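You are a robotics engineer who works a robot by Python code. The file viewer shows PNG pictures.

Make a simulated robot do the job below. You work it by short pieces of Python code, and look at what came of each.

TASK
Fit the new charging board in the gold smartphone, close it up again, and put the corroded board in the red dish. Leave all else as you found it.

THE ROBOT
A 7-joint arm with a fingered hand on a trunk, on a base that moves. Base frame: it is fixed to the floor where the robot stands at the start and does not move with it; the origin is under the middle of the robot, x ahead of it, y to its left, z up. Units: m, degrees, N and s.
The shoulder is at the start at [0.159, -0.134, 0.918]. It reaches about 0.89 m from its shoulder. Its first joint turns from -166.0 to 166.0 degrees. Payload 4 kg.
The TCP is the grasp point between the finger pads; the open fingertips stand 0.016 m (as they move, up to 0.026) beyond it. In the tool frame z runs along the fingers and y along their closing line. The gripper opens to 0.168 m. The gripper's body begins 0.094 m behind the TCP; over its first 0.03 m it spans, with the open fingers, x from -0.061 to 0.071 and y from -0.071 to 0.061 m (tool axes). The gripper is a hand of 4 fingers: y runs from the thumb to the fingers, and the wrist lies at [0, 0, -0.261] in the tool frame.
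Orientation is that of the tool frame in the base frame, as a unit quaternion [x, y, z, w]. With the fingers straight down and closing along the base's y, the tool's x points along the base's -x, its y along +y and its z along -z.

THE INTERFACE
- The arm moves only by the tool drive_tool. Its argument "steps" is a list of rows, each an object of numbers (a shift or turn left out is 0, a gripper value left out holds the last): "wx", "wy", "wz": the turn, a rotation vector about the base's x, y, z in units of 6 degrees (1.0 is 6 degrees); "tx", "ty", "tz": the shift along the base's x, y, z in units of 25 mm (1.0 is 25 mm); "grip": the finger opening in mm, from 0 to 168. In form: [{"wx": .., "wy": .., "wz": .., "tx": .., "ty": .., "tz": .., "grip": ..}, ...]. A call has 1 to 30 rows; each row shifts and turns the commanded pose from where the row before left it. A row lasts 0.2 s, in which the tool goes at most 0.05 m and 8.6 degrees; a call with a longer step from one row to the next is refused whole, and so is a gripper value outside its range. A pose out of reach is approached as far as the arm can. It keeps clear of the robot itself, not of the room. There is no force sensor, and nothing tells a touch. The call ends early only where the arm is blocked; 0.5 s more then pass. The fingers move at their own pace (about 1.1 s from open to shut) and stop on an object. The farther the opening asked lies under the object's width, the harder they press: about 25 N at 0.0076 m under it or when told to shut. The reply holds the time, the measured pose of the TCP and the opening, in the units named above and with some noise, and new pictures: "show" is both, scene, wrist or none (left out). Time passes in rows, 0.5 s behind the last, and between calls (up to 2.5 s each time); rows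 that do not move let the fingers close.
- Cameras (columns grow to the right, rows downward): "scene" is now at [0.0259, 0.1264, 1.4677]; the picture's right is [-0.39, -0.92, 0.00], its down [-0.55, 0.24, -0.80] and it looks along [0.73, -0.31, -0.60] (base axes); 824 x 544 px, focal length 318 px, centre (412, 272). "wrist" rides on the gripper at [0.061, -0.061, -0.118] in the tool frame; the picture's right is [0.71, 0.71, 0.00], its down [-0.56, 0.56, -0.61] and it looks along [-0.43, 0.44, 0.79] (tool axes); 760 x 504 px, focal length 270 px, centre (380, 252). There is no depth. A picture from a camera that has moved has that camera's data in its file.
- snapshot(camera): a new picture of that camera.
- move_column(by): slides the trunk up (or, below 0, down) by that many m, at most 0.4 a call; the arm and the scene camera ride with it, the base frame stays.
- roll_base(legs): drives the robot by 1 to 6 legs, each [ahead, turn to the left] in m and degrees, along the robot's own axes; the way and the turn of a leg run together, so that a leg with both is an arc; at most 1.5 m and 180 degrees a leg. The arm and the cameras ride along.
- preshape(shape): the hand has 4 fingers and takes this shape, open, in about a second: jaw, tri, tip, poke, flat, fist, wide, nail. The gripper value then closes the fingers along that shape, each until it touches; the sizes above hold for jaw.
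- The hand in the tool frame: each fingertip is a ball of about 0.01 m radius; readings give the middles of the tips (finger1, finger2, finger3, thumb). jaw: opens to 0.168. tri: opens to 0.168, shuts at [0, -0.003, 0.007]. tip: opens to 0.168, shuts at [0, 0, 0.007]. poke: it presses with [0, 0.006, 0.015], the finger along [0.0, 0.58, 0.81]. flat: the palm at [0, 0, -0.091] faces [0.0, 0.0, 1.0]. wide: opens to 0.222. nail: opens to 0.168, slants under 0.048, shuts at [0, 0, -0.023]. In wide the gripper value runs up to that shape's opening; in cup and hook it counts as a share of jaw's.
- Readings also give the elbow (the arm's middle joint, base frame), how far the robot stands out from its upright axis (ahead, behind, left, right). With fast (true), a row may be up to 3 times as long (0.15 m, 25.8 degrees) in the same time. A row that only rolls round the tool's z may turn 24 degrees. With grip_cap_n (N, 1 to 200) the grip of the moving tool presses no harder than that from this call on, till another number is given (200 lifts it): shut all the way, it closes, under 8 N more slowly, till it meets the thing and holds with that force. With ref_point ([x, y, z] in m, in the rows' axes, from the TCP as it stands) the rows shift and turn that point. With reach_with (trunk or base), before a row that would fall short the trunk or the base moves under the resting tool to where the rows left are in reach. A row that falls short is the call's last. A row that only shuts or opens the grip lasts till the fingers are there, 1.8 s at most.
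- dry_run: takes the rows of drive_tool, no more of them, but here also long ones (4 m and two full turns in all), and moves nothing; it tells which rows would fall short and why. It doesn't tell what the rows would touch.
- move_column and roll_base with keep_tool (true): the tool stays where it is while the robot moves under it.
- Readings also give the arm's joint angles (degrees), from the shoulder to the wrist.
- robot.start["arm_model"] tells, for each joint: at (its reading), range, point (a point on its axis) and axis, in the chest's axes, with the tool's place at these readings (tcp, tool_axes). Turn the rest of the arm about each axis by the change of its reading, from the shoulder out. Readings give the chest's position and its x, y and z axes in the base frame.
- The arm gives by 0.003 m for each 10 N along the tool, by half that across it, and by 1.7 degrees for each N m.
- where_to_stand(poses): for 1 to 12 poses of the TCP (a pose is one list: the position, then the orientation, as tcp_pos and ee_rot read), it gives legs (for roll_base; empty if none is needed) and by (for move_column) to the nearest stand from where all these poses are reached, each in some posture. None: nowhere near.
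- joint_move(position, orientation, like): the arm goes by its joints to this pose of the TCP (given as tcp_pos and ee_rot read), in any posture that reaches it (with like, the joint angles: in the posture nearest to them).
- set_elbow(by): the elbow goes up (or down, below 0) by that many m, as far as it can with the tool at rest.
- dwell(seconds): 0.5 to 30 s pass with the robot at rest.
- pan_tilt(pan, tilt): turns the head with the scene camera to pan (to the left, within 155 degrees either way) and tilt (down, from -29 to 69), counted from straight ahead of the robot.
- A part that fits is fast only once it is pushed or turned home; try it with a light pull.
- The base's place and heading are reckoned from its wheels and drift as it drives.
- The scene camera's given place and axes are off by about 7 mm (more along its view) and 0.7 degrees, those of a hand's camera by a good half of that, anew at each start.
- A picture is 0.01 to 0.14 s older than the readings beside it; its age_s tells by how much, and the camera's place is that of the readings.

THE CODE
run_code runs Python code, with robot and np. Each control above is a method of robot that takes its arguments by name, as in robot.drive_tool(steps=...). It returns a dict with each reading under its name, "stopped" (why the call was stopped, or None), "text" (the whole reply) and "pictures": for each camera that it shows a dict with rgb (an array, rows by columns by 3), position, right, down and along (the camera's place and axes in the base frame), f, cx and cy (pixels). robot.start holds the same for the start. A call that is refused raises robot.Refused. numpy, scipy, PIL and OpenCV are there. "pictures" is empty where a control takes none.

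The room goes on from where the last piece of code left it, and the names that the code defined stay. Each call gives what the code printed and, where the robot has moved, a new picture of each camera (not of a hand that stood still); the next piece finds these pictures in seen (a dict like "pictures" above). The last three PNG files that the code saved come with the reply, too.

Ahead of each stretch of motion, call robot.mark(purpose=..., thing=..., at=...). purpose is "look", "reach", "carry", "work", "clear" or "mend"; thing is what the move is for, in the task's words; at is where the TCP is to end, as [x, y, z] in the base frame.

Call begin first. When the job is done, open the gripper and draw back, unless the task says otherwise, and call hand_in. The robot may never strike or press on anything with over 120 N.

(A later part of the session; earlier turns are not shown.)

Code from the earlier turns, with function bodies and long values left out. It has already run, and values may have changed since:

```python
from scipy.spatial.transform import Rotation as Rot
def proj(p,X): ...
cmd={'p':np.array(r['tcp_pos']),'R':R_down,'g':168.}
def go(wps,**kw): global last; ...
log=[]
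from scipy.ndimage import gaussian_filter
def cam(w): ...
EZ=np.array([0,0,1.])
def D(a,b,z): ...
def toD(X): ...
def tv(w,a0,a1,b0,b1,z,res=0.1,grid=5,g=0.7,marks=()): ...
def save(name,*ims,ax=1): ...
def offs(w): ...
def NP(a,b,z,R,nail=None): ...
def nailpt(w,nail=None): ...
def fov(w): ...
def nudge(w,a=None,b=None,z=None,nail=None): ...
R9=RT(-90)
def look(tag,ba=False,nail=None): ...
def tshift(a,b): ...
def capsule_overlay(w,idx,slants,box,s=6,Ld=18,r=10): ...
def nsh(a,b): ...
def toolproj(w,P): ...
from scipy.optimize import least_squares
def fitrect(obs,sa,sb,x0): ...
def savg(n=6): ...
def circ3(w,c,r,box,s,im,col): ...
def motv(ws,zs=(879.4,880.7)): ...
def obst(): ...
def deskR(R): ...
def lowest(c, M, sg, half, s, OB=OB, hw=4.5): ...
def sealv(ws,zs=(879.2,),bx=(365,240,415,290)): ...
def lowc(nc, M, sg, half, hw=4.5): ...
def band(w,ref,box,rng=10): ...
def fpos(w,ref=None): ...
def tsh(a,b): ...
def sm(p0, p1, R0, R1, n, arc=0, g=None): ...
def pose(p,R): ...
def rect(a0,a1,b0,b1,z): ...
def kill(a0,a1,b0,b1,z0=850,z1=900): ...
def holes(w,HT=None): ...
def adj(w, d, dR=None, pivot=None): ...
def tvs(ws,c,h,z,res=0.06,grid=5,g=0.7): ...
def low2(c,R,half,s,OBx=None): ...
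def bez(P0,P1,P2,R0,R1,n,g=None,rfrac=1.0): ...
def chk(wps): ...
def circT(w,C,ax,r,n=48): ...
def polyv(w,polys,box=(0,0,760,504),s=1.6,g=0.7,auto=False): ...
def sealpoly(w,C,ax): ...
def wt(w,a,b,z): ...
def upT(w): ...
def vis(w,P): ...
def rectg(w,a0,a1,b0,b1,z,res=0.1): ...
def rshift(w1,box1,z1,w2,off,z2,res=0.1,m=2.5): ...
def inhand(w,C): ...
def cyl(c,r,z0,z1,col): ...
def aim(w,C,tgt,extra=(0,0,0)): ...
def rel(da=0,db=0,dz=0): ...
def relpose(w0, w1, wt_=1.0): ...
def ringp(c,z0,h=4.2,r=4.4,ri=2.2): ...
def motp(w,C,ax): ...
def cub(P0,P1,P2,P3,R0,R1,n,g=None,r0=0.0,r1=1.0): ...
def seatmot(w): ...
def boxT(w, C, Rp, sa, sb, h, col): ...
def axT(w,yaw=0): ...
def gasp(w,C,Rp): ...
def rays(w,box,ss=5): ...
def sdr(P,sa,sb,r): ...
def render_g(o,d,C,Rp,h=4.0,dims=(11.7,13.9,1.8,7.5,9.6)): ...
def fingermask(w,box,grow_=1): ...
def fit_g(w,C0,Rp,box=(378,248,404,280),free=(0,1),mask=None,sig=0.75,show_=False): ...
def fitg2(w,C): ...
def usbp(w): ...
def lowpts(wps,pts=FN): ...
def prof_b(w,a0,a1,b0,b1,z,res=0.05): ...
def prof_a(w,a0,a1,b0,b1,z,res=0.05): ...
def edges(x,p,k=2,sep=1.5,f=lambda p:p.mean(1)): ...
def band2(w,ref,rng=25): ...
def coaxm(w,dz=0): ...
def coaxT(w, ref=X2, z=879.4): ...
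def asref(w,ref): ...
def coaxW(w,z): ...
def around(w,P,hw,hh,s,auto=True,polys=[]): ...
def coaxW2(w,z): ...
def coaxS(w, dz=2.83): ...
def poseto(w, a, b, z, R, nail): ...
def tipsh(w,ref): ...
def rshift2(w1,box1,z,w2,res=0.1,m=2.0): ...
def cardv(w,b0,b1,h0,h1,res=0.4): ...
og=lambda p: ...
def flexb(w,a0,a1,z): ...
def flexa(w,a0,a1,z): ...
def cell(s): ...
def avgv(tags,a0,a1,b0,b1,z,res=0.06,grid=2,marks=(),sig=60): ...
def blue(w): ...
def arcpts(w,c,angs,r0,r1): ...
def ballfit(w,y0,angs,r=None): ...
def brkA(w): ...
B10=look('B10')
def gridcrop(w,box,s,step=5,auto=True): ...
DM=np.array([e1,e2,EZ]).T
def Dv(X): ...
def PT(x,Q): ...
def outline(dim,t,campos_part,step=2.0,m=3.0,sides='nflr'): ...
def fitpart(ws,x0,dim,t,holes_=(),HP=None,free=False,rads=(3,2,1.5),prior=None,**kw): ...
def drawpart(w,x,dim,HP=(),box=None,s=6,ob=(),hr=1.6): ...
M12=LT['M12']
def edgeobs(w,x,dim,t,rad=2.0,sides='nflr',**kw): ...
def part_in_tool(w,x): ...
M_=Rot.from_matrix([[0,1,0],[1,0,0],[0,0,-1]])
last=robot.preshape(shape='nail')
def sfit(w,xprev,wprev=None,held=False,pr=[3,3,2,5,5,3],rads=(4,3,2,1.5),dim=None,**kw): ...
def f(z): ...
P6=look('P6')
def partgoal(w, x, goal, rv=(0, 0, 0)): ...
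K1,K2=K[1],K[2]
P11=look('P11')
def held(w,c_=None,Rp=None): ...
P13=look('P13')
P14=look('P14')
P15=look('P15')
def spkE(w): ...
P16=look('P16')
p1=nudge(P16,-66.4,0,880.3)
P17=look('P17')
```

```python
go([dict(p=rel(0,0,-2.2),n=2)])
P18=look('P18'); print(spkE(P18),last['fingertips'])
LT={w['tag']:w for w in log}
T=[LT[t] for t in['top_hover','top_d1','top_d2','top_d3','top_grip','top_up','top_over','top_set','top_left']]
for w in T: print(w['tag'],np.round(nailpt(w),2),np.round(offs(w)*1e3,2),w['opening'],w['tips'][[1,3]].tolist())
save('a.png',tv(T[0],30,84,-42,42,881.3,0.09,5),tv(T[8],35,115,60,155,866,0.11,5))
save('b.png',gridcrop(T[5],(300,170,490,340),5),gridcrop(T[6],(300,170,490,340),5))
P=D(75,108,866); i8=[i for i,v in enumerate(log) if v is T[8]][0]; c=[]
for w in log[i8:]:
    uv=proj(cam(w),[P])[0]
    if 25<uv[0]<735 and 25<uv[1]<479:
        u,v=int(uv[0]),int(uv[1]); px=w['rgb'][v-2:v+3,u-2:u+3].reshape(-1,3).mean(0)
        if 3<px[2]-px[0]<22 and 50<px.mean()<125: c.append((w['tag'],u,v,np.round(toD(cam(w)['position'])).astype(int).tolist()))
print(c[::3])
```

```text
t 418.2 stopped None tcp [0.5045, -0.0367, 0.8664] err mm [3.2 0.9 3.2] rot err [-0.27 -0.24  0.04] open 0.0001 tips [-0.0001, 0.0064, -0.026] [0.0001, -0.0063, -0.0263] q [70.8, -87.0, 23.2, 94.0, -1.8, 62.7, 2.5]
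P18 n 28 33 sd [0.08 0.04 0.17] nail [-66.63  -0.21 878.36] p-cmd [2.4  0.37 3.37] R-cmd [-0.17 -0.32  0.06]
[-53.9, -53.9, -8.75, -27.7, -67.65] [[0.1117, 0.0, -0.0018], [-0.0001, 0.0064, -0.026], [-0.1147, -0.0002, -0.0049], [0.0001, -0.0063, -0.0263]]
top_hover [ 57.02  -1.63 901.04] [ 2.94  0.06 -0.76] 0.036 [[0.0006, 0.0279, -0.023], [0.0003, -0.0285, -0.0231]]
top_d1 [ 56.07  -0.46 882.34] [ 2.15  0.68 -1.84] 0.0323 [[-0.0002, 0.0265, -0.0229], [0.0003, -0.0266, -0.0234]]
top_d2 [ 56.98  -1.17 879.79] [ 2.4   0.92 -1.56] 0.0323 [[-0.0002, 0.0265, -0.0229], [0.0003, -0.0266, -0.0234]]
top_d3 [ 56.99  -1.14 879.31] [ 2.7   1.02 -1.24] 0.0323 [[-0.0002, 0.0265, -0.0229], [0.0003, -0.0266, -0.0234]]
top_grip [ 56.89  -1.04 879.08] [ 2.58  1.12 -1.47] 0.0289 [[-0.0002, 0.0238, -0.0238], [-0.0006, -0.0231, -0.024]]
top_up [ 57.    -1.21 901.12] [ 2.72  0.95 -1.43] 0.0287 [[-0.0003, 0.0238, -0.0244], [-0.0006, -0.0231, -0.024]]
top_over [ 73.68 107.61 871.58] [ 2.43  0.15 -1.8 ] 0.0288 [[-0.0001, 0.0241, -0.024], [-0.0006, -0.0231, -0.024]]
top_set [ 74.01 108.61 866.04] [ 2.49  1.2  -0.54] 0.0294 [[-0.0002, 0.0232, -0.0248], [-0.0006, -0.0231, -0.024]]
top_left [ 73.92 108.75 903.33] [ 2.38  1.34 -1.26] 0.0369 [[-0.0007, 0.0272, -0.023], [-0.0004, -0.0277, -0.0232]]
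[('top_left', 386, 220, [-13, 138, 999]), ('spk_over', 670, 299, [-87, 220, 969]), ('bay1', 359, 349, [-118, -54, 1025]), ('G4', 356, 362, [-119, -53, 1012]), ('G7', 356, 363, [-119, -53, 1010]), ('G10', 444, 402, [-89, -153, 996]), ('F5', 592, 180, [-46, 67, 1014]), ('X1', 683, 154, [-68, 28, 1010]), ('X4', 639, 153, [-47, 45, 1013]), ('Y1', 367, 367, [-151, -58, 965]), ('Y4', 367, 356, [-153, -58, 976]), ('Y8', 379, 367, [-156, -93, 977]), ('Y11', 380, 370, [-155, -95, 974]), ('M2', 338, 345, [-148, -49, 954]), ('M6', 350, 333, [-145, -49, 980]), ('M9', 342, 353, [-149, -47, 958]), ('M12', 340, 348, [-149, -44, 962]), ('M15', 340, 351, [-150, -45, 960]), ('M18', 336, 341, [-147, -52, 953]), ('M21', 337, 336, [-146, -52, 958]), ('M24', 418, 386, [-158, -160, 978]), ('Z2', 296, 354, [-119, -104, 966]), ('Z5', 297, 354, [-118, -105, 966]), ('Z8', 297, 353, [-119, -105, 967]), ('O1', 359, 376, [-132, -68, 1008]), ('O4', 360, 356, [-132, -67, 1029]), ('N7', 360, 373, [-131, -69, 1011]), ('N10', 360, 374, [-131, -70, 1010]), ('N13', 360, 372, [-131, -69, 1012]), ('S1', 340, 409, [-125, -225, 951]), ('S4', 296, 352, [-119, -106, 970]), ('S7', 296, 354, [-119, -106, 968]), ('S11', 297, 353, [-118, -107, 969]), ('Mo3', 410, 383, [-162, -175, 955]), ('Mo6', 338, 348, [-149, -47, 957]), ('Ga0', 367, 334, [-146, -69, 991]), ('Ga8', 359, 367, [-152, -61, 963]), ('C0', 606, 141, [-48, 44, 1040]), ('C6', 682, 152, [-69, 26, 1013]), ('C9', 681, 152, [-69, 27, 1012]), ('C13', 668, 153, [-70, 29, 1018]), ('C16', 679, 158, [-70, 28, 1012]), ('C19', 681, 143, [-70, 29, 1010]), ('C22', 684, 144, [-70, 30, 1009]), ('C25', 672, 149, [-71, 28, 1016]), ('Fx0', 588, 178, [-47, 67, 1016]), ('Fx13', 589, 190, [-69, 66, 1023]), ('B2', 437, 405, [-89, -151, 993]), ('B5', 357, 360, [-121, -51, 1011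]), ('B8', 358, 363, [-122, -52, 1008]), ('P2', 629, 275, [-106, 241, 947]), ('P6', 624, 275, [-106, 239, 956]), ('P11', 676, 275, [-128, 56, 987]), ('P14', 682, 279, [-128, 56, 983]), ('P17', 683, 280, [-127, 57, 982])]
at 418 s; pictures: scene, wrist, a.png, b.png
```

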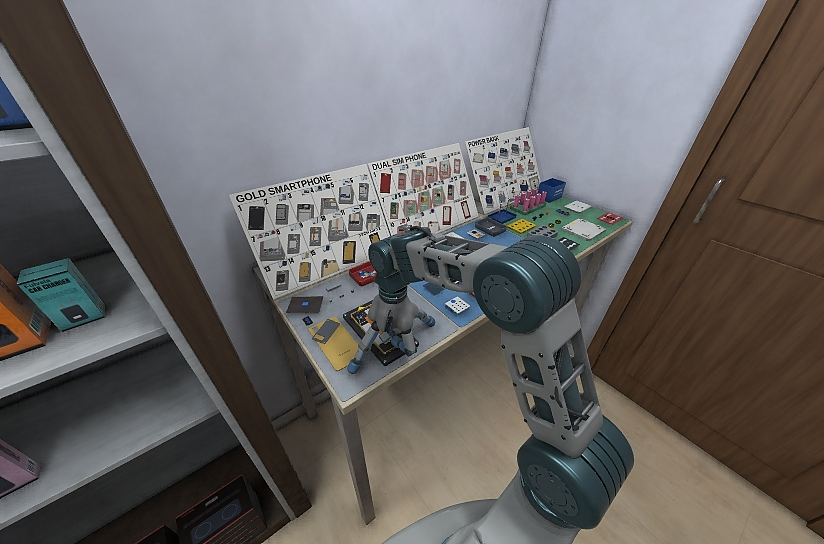

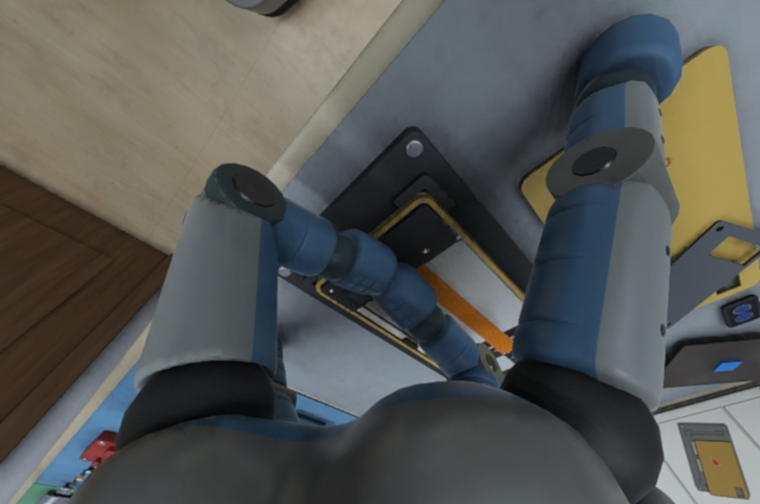

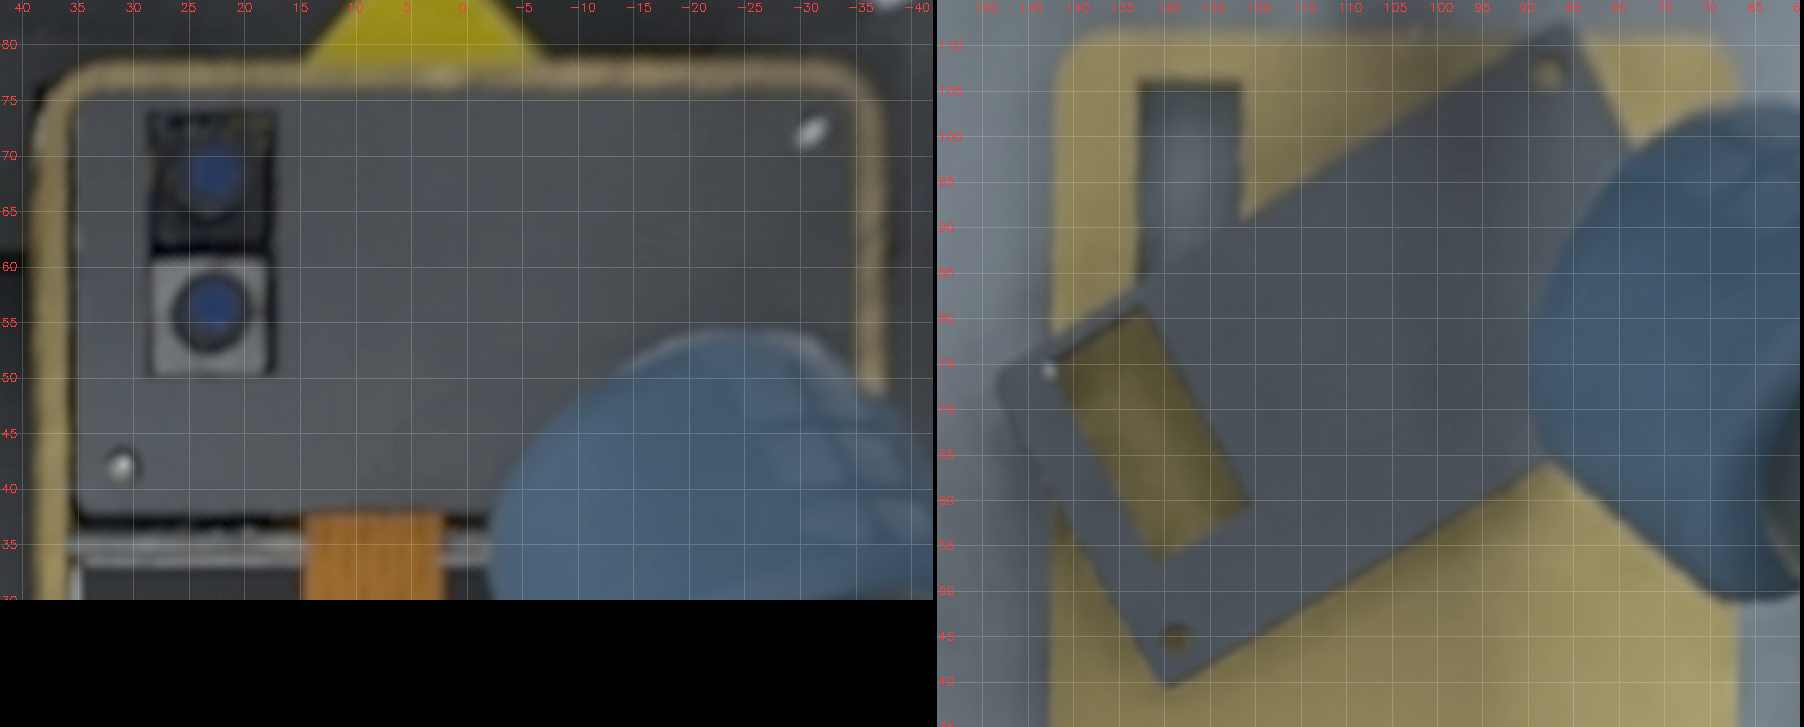

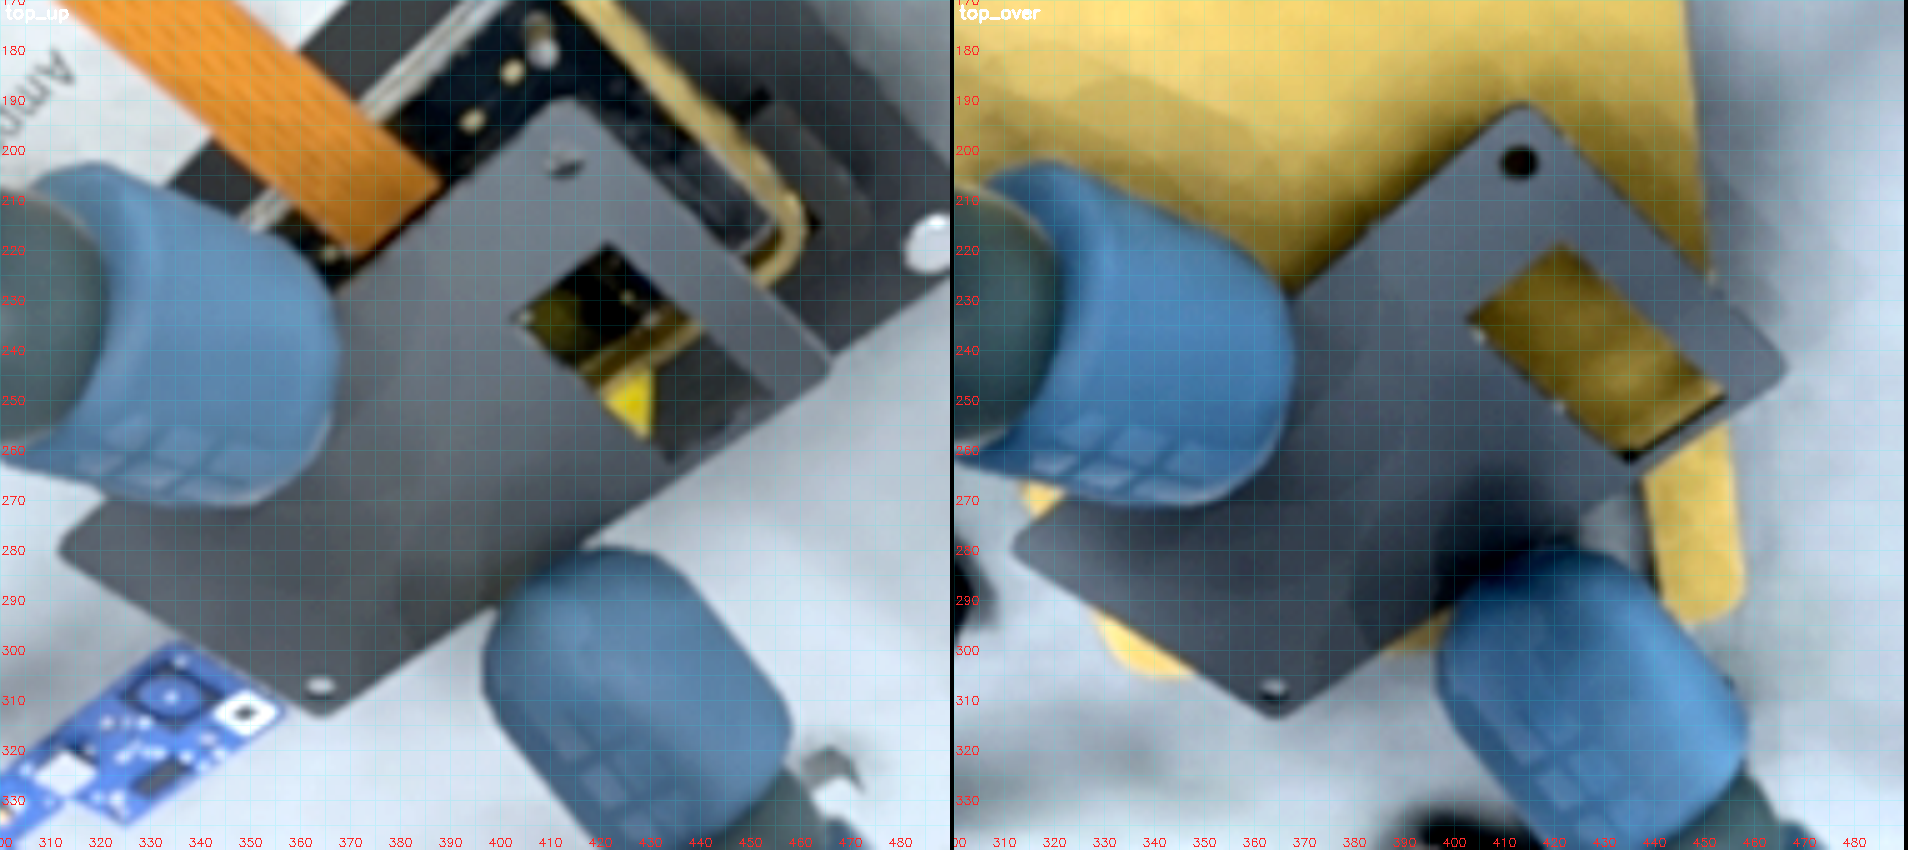

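```python
TC=np.array([56.5,-0.3,0]); TH=[np.array([a,b,-0.5])-TC for a,b in((42.3,30.8),(72.4,-31.6))]
dT=np.array([-19,19,-35.03,35.03])
hT=[(T[6],0,(413.1,202.3)),(T[6],1,(364.0,307.8))]
x6,d6,ob6=fitpart([T[6]],[74.5,108.5,873.5,2.7,-4.8,30],dT,1.0,hT,TH,sign=0,rads=(5,4,2,1.5))
print(part_in_tool(T[6],x6)[0])
hT5=[(T[5],0,(412.6,202.3)),(T[5],1,(364.1,307.0))]
x5_,d5_,ob5=fitpart([T[5]],[57.8,-0.5,903,0,0,0],dT,1.0,hT5,TH,sign=0,rads=(5,4,2,1.5))
c_,Rp=part_in_tool(T[5],x5_); print(c_,(Rp*M_.inv()).as_rotvec(degrees=True))
ws=[T[8],B10,LT['bay1'],LT['N14'],LT['C0'],P11]
xT,_,obT=fitpart([T[8]],[75.5,108.5,865,0,0,30],dT,1.0,sign=0,rads=(4,3,2,1.5))
xT,_,obT=fitpart(ws,xT,dT,1.0,sign=0,rads=(3,2,1.5))
save('a.png',drawpart(T[5],x5_,dT,TH,ob=ob5,s=4.5),drawpart(T[6],x6,dT,TH,ob=ob6,s=4.5))
save('b.png',*[drawpart(w,xT,dT,TH,ob=obT,s=s_) for w,s_ in zip(ws[:3],(4.5,7,7))])
save('c.png',*[drawpart(w,xT,dT,TH,ob=obT,s=s_) for w,s_ in zip(ws[3:],(7,4,4))])
```

```text
fit [ 74.39 108.37 872.65  -5.77  -1.25  30.17] sd [0.19 0.09 0.22 0.17 0.28 0.13] n 58 {'n': 16, 'f': 22, 'r': 17, 'l': 3} res 0.09
[  0.1934   0.9968 -12.894 ]
fit [ 56.68   0.18 903.79   0.79   0.84   0.54] sd [0.12 0.08 0.21 0.26 0.25 0.19] n 58 {'n': 14, 'f': 24, 'r': 8, 'l': 12} res 0.09
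[  1.3852  -0.3224 -14.4757] [ 0.979   0.7877 -0.8313]
fit [ 70.17 109.37 874.93  -4.63  -0.39  29.34] sd [0.41 0.13 0.79 0.35 1.02 0.24] n 58 {'n': 21, 'f': 28, 'r': 1, 'l': 8} res 0.1
fit [ 72.99 109.36 869.69  -3.12  -4.1   30.45] sd [0.07 0.05 0.07 0.15 0.13 0.14] n 412 {'n': 149, 'f': 136, 'r': 54, 'l': 73} res 0.27
at 418 s; pictures: a.png, b.png, c.png
```

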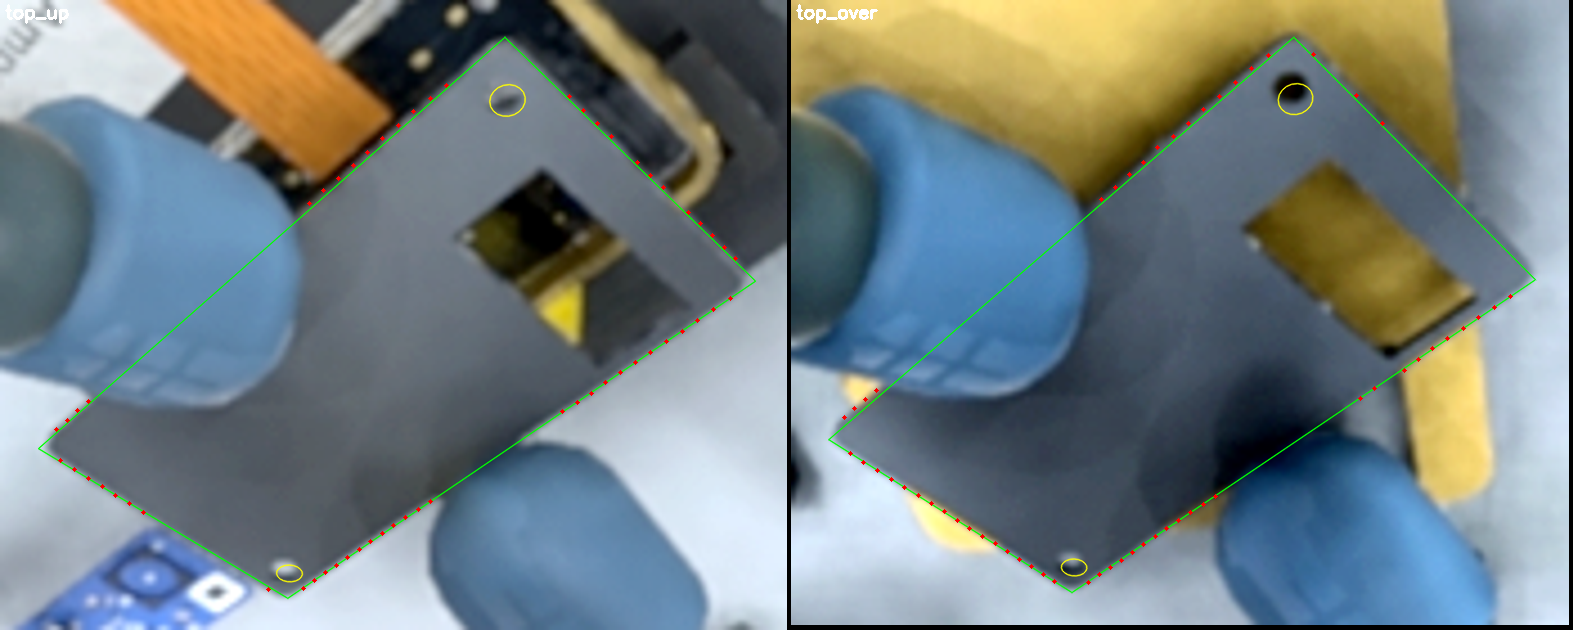

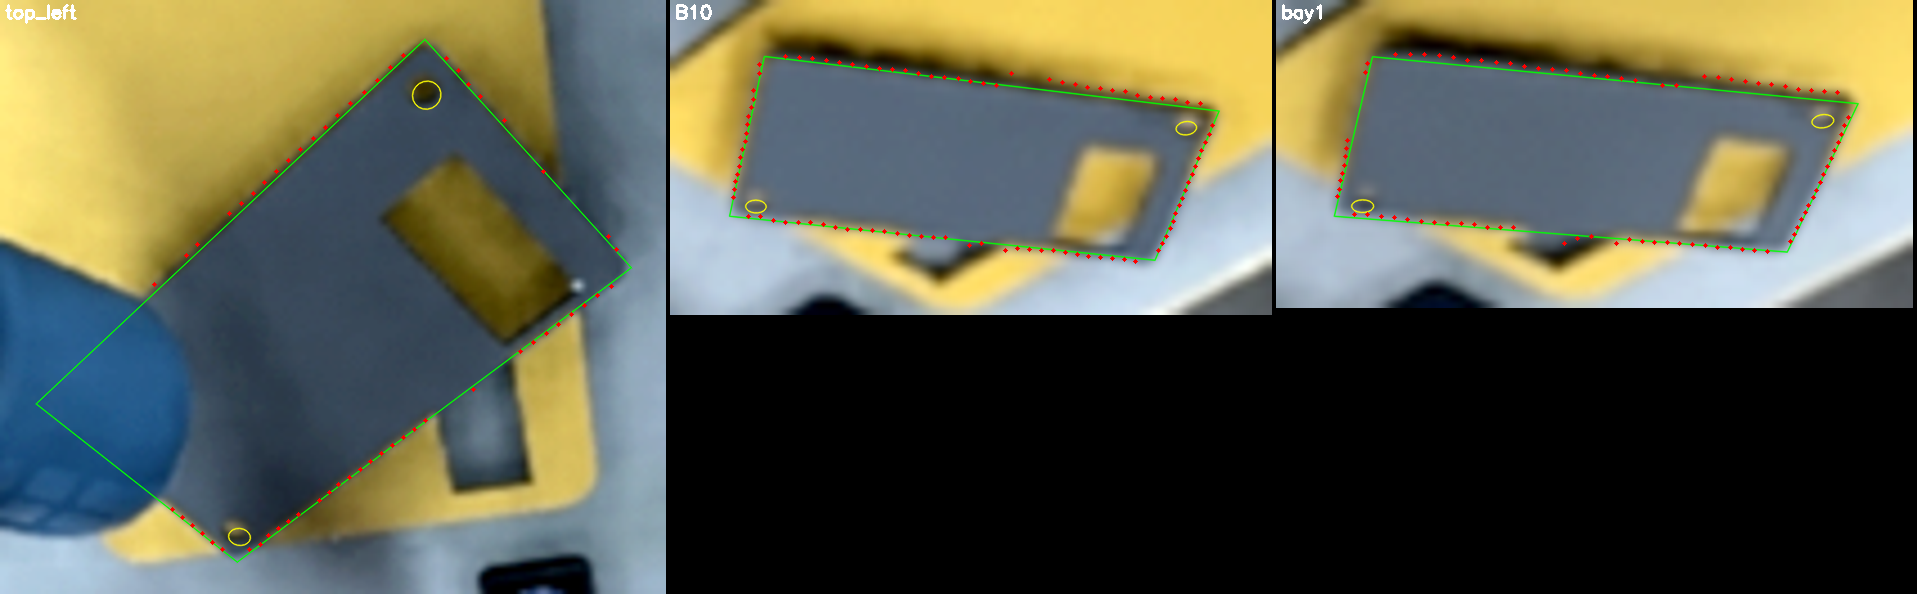

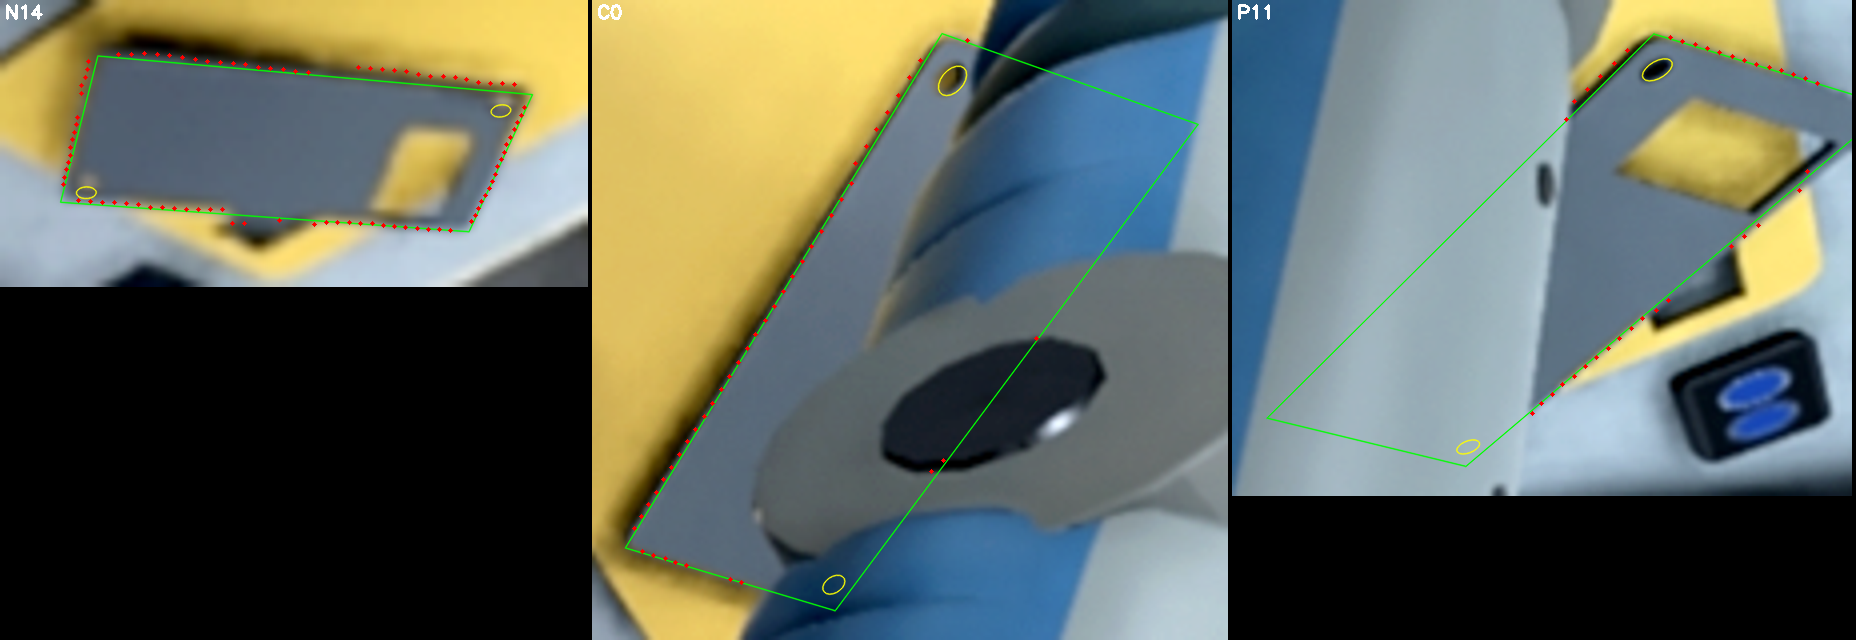

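```python
def pc(w,x,dim,s,m=10):
    uv=proj(cam(w),Dv(PT(x,[[dim[i],dim[j],0] for i in(0,1) for j in(2,3)])))
    return gridcrop(w,(max(0,int(uv[:,0].min()-m)),max(0,int(uv[:,1].min()-m)),min(760,int(uv[:,0].max()+m)),min(504,int(uv[:,1].max()+m))),s)
save('a.png',pc(T[8],xT,dT,6.5),pc(P11,xT,dT,6))
save('b.png',pc(B10,xT,dT,10),pc(LT['M12'],xT,dT,10))
save('c.png',pc(LT['Z5'],xT,dT,10),pc(P6,xT,dT,8),pc(LT['spk_over'],xT,dT,6))
```

```text
at 418 s; pictures: a.png, b.png
```

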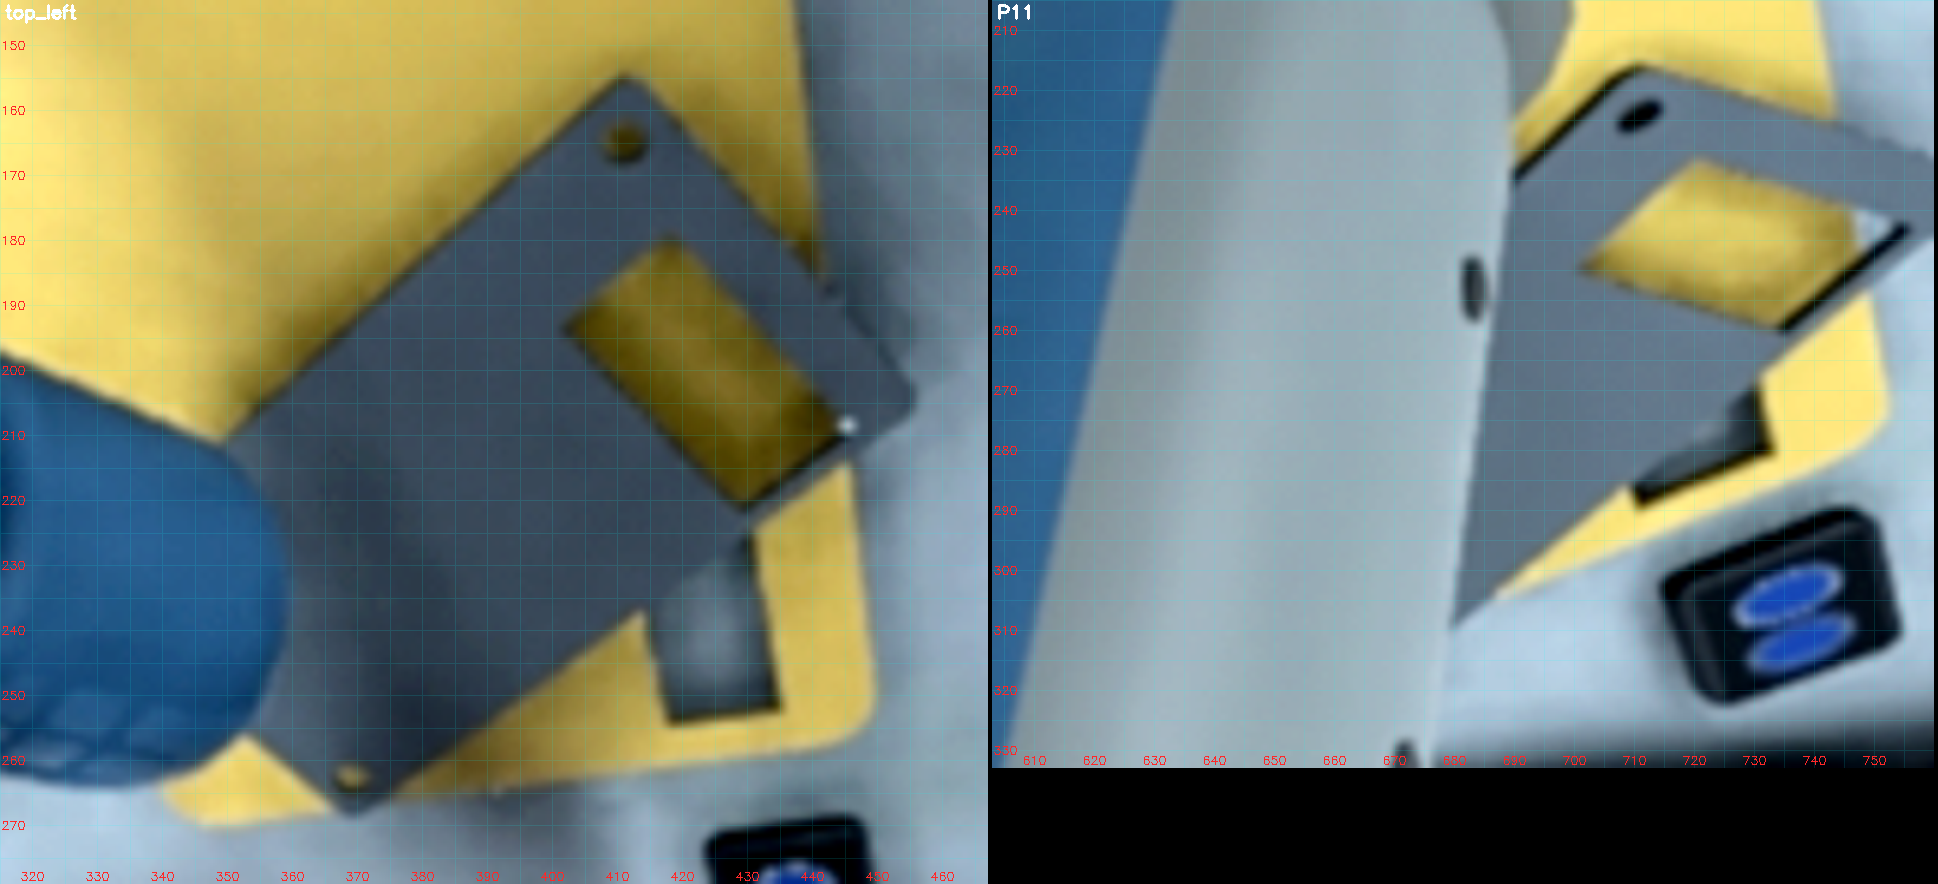

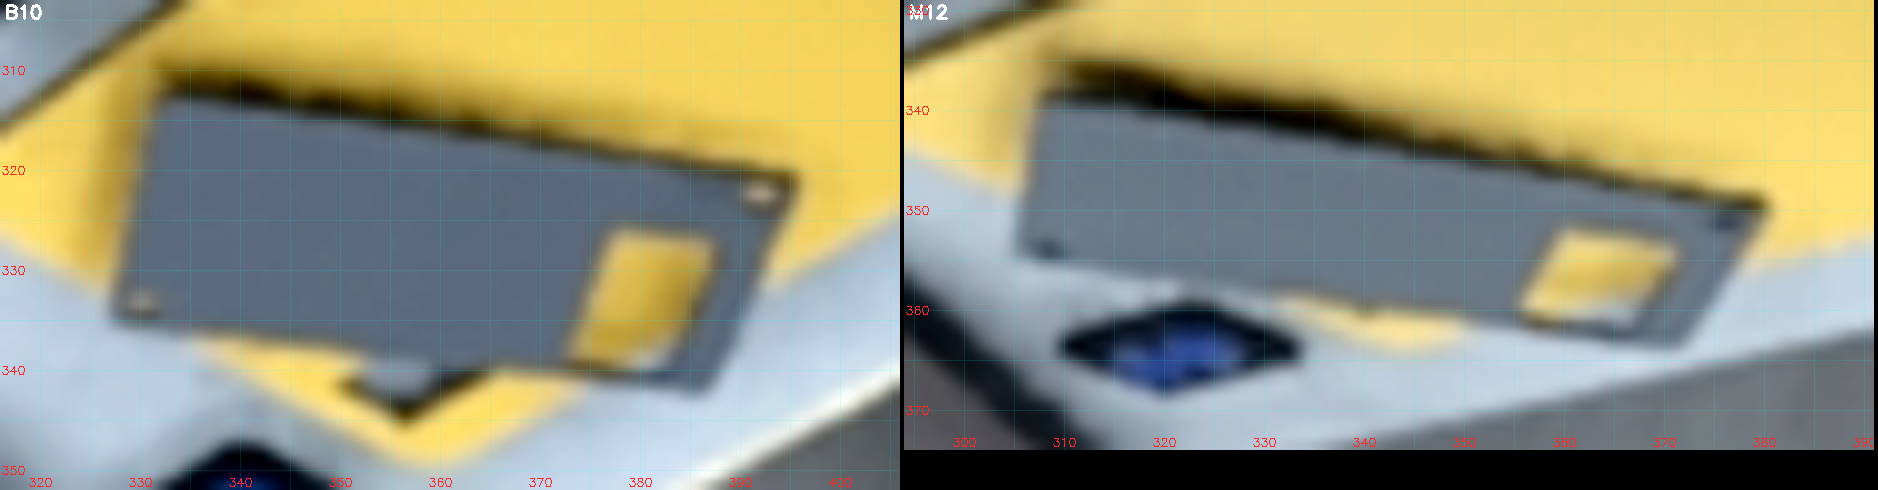

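```python
def tri(ob):
    s=least_squares(lambda X:np.concatenate([proj(cam(w),Dv([X]))[0]-uv for w,uv in ob]),[75,108,866]); return s.x,np.round(s.fun,1)
T8=T[8]
pts={'Wnr':[(T8,(401.2,193.6)),(P11,(700.8,249.6)),(B10,(377.8,325.7)),(M12,(359.8,351.8))],
'Wnl':[(T8,(418.2,179.0)),(P11,(720.4,231.3)),(B10,(387.6,327.0)),(M12,(371.8,353.3))],
'Wfr':[(T8,(429.7,222.3)),(P11,(735.0,260.7)),(B10,(372.0,340.3))],
'H1':[(T8,(411.0,165.0)),(P11,(710.8,224.2)),(B10,(392.0,322.4)),(M12,(375.6,351.0))],
'H2':[(T8,(369.3,262.9)),(B10,(330.2,333.5)),(M12,(308.3,354.1))],
'Cnr':[(B10,(332.0,312.3)),(M12,(307.8,338.0)),(LT['C0'],None)][:2],
'Bwin':[(T8,(417.6,254.9)),(P11,(711.0,289.7)),(B10,(349.3,341.3))],
'Bwin2':[(T8,(435.6,252.7)),(P11,(733.6,280.6)),(B10,(356.5,345.7))]}
X={}
for k,v in pts.items(): X[k],r=tri(v); print(k,np.round(X[k],2),r)
print(np.linalg.norm(X['H1']-X['H2']),np.linalg.norm(TH[0]-TH[1]))
TW=[np.array([a,b,0.])-TC for a,b in((50.2,17.2),(50.2,28.6),(74,17.2))]
Q=np.array(TW+TH); Y=np.array([X[k] for k in('Wnr','Wnl','Wfr','H1','H2')])
s=least_squares(lambda y:(PT(y,Q)-Y).ravel(),xT); xT=s.x; print(np.round(xT,2),np.round(s.fun.reshape(-1,3),2).tolist())
print(Rot.from_rotvec(xT[3:],degrees=True).as_euler('ZXY',degrees=True),np.round(PT(xT,[[dT[i],dT[j],-1] for i in(0,1) for j in(2,3)]),1))
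save('a.png',*[drawpart(w,xT,dT,TH,s=s_) for w,s_ in((T8,4.5),(B10,7),(P11,4))])
```

```text
Wnr [ 58.49 120.77 868.16] [ 0.4  0.  -0.7  0.1 -0.   0.6  0.6  0.7]
Wnl [ 52.67 131.04 867.24] [ 0.3  0.2 -0.7  0.   0.5  0.5  0.4  0.8]
Wfr [ 79.74 132.75 869.38] [-0.2  0.3  0.1 -0.2  0.2 -0.5]
H1 [ 44.5  128.62 866.74] [ 0.   0.2 -0.4 -0.1 -0.   0.6  0.7  0.2]
H2 [101.79  89.87 872.22] [-0.2  0.3  0.1  0.1  0.4 -0.3]
Cnr [ 75.35  70.5  868.95] [-0.1 -0.   0.1  0. ]
Bwin [107.18 121.33 864.76] [ 0.2 -0.2 -0.2  0.2  0.1  0.4]
Bwin2 [107.81 133.01 864.53] [ 0.  -0.1 -0.   0.  -0.1  0.1]
69.37856136384825 69.2803724008467
[ 72.59 108.93 869.81  -3.43  -3.34  29.82] [[-0.02, 0.17, 0.14], [0.16, -0.23, 0.24], [-0.66, 0.05, -0.12], [0.43, 0.14, -0.24], [0.09, -0.14, -0.01]]
[29.7553 -4.1236 -2.3232] [[ 73.5  69.1 870.6]
 [ 38.9 129.7 865.5]
 [106.5  88.  872.1]
 [ 71.8 148.7 867.1]]
at 418 s; pictures: a.png
```

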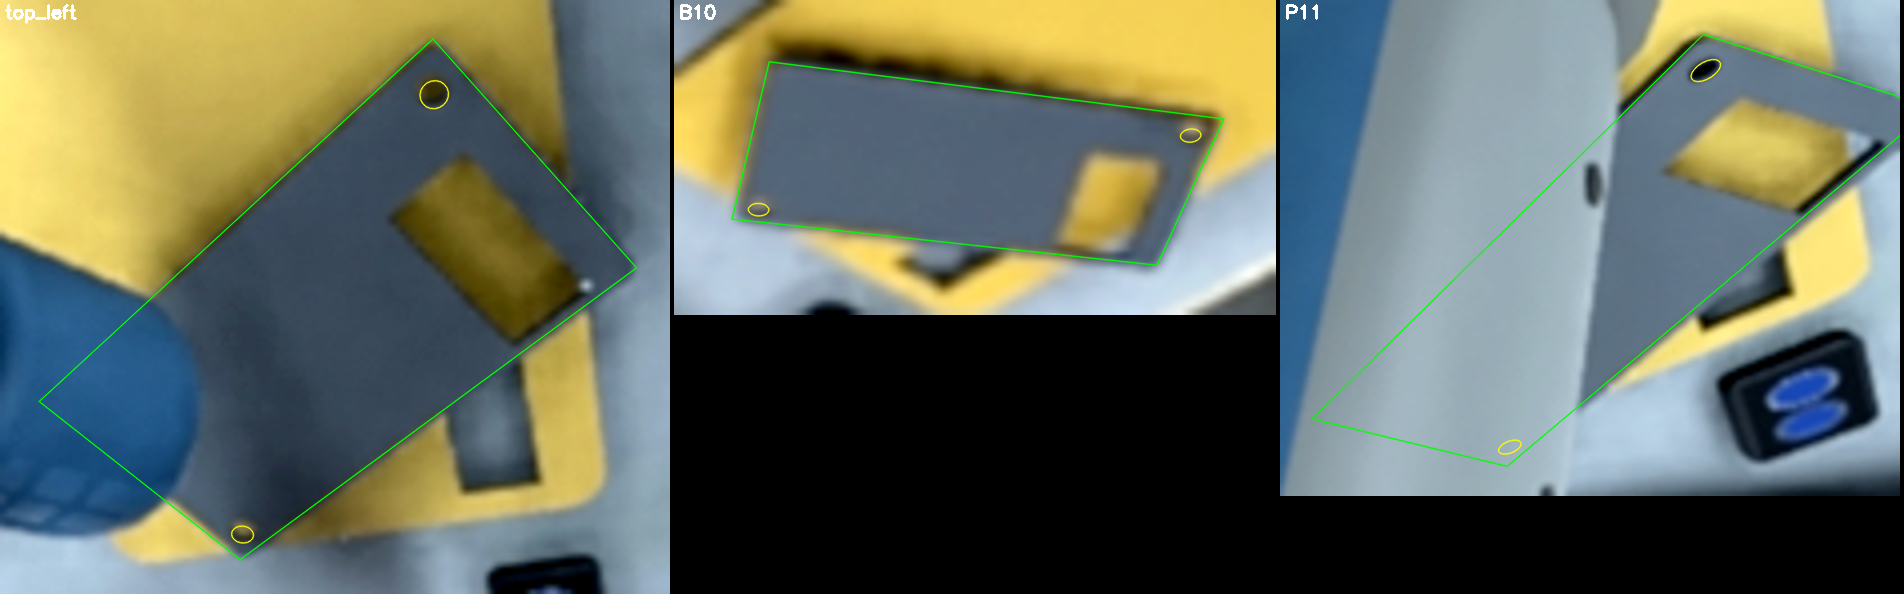

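```python
xT0=xT.copy(); xT0[:3]=[73.2,108.8,868.9]
RTg=Rot.from_matrix(DM)*Rot.from_rotvec(xT0[3:],degrees=True)*M_.inv()
pTg=Dv(xT0[:3])-RTg.apply(np.array([0,0.7,-14.8])/1e3)
o=np.array([2.4,0.8,-1.5])/1e3
robot.mark(purpose='clear',thing='speaker cover',at=np.round(rel(0,0,14),4).tolist())
ph=pTg-RTg.apply([0,0,0.012])-o
w0=[dict(p=rel(0,0,6),n=1),dict(p=rel(0,0,14),n=1)]
wps=cub(rel(0,0,14),rel(5,0,45),ph+EZ*0.04,ph,cmd['R'],RTg,11,r0=0.1,r1=0.9); wps[0]['g']=33
chk(w0+wps); print(lowpts(wps))
go(w0,grip_cap_n=200)
robot.mark(purpose='reach',thing='upper inner cover',at=np.round(pTg,4).tolist())
go(wps)
U0=look('U0'); print(last['opening'],last['fingertips'])
save('a.png',drawpart(U0,xT0,dT,TH,s=5),pc(U0,xT0,dT,5.5))
```

```text
13 max step 28.4 3.4 every row is in reach
[[[-67, 125, 887], [-66, -123, 882]], [[-67, 130, 892], [-52, -118, 889]], [[-62, 139, 896], [-33, -108, 896]], [[-52, 151, 898], [-8, -93, 901]], [[-38, 166, 899], [20, -75, 903]], [[-23, 182, 897], [49, -55, 904]], [[-9, 196, 892], [76, -37, 902]], [[1, 207, 885], [100, -20, 898]], [[6, 213, 877], [118, -8, 892]], [[6, 215, 868], [129, 0, 886]], [[8, 216, 861], [131, 1, 878]]]
t 419.1 stopped None tcp [0.5033, -0.0377, 0.8753] err mm [ 2.  -0.1 -1.9] rot err [-0.06  0.03  0.13] open 0.0001 tips [0.0006, 0.0067, -0.025] [0.0006, -0.0052, -0.0256] q [70.4, -86.4, 22.0, 93.6, -2.3, 64.5, 2.9]
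t 421.8 stopped None tcp [0.6109, 0.1033, 0.8648] err mm [ 2.5  0.9 -2.8] rot err [-0.24  0.23 -0.23] open 0.0328 tips [0.0004, 0.0266, -0.023] [-0.0008, -0.0257, -0.023] q [44.5, -74.9, 37.3, 71.3, 9.6, 68.0, -23.0]
U0 n 21 43 sd [0.11 0.13 0.12] nail [ 72.08 109.88 876.39] p-cmd [ 2.23  1.77 -2.95] R-cmd [-0.31  0.11 -0.26]
0.0328 [[0.1238, 0.0002, -0.0127], [0.0004, 0.0266, -0.023], [-0.1239, -0.0012, -0.012], [-0.0008, -0.0257, -0.023]]
at 422 s; pictures: scene, wrist, a.png
```

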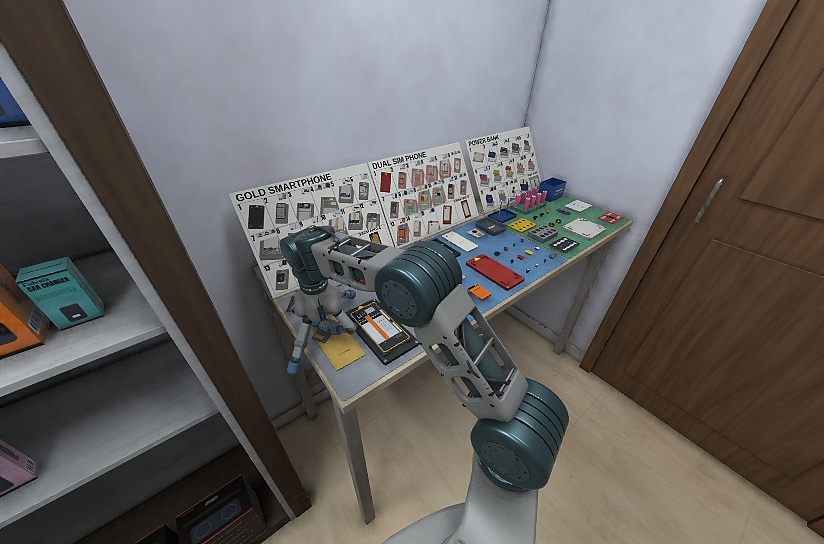

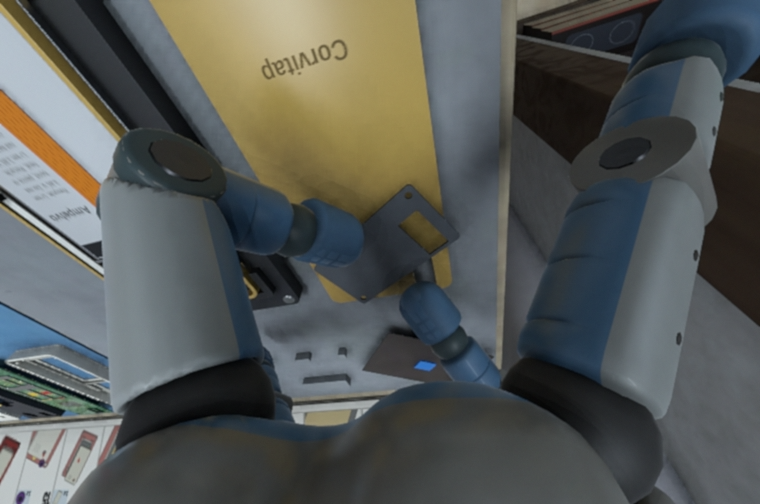

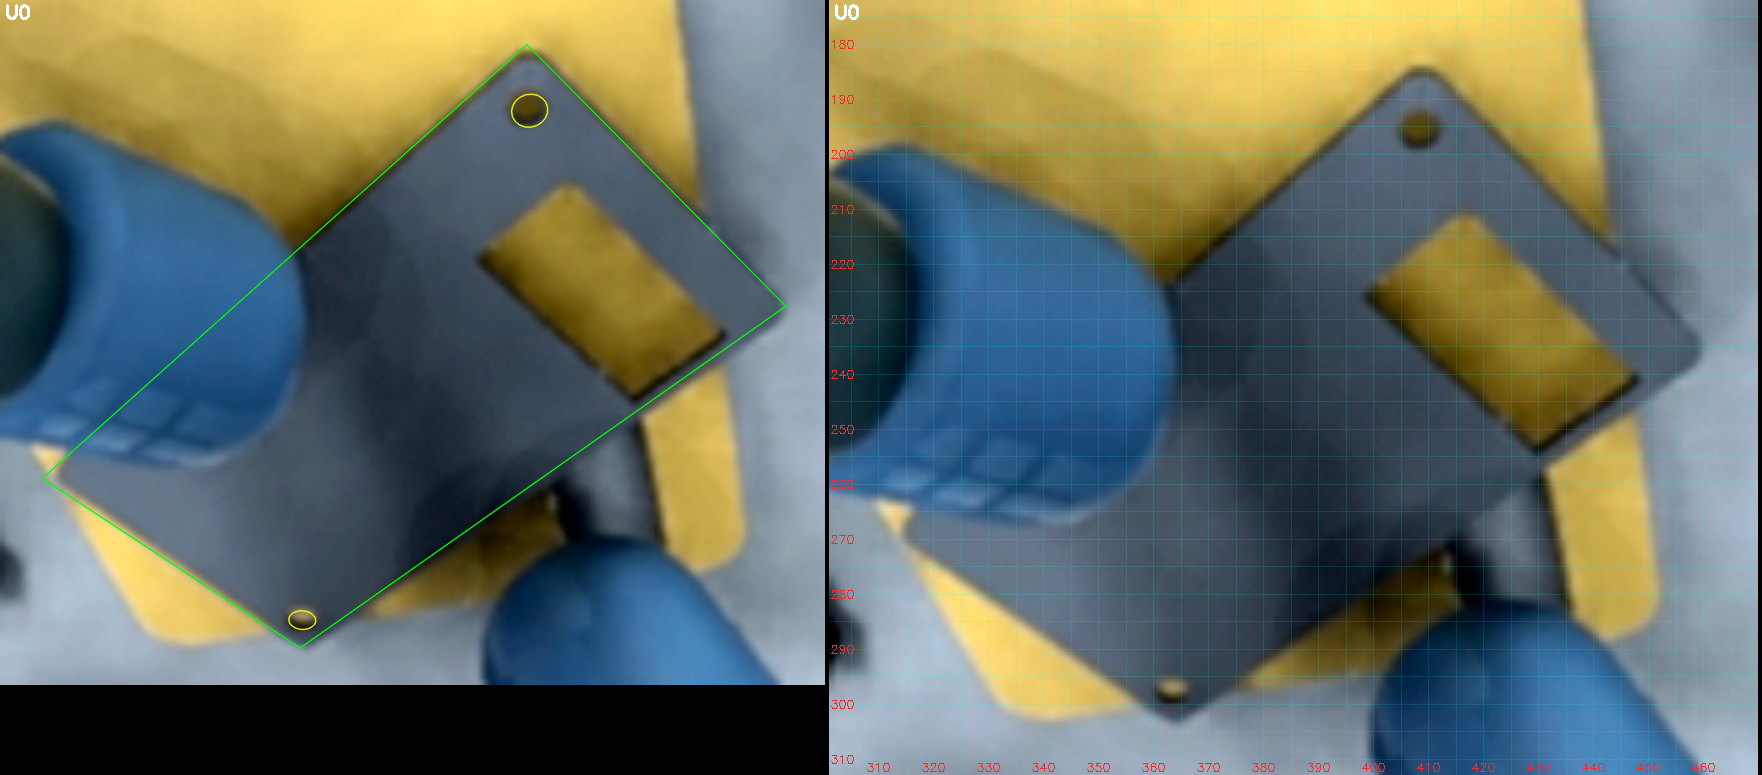

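```python
TP=[np.array([a,b,z])-TC for a,b,z in((42.3,30.8,-0.4),(72.4,-31.6,-0.4),(50.2,17.2,0),(50.2,28.6,0),(74,17.2,0),(74,28.6,0))]
obsT={'T6':(T[6],[(413.1,202.3),(364.0,307.8),(402.2,233.7),(421.6,218.2),(435.2,263.0),(454.5,249.6)],x6),
'T5':(T[5],[(412.6,202.3),(364.1,307.3),(401.8,233.7),(421.4,218.2),(434.6,263.0),(454.3,249.4)],x5_),
'U0':(U0,[(408.4,195.4),(363.4,297.8),(398.2,225.8),(417.0,210.0),(429.8,254.2),(448.4,240.8)],xT0),
'T8':(T8,[(411.0,165.0),(369.3,262.9),(401.2,193.6),(418.2,179.0),(429.7,222.3),None],xT0)}
RB_=lambda w:100*gaussian_filter(np.log((w['rgb'][...,0]+3.)/(w['rgb'][...,2]+3.)),0.3)
res={}
for k,(w,uv,x0) in obsT.items():
    hh=[(w,i,u) for i,u in enumerate(uv) if u is not None]
    s=least_squares(lambda y:np.concatenate([proj(cam(w),Dv(PT(y,[TP[i]])))[0]-u for w,i,u in hh]),x0)
    x,d,ob=fitpart([w],s.x,dT,1.0,hh,TP,sign=0,rads=(2.5,1.5),free=True); res[k]=(x,d,ob)
    c_,Rp=part_in_tool(w,x); print(k,np.round(s.x,2),'res',np.round(abs(s.fun).mean(),2),'tool',np.round(c_,2),np.round((Rp*M_.inv()).as_rotvec(degrees=True),2))
save('a.png',drawpart(U0,res['U0'][0],res['U0'][1],TH,ob=res['U0'][2],s=5),drawpart(T[6],res['T6'][0],res['T6'][1],TH,ob=res['T6'][2],s=5))
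```

```text
fit [ 72.85 108.35 873.43  -5.59  -1.48  30.25 -17.97  19.61 -34.98  35.29] sd [0.27 0.06 0.34 0.23 0.29 0.13 0.12 0.12 0.22 0.11] n 59 {'n': 17, 'f': 23, 'r': 16, 'l': 3} res 0.08
T6 [ 72.97 108.35 873.21  -5.35  -1.67  30.25] res 0.12 tool [  0.87  -0.35 -13.75] [-0.07  0.11 -0.17]
fit [ 56.53  -0.4  903.08   0.44  -0.1    0.19 -18.5   19.46 -35.12  35.44] sd [0.2  0.13 0.34 0.19 0.4  0.1  0.1  0.12 0.27 0.09] n 54 {'n': 13, 'f': 24, 'r': 7, 'l': 10} res 0.07
T5 [ 56.74  -0.52 902.58   0.63  -0.45  -0.02] res 0.16 tool [  0.81  -0.47 -13.77] [ 0.04  0.44 -0.48]
fit [ 72.75 108.78 869.37  -2.37  -4.62  30.11 -18.48  19.66 -34.84  35.34] sd [0.2  0.05 0.26 0.21 0.3  0.1  0.08 0.09 0.16 0.07] n 67 {'n': 12, 'f': 24, 'r': 17, 'l': 14} res 0.08
U0 [ 72.52 108.83 869.74  -2.95  -3.68  30.01] res 0.21 tool [-0.76 -0.21 -4.71] [-1.81  0.85 -0.45]
fit [ 70.58 109.12 873.24  -2.83  -3.39  30.01 -18.4   19.15 -33.26  35.14] sd [0.56 0.09 1.01 0.58 0.96 0.21 0.1  0.12 0.51 0.13] n 61 {'n': 22, 'f': 27, 'r': 5, 'l': 7} res 0.1
T8 [ 71.18 109.19 871.57  -0.26  -4.52  30.52] res 0.18 tool [ 5.01 -2.73 17.94] [-2.46  2.19  0.2 ]
at 422 s; pictures: a.png
```

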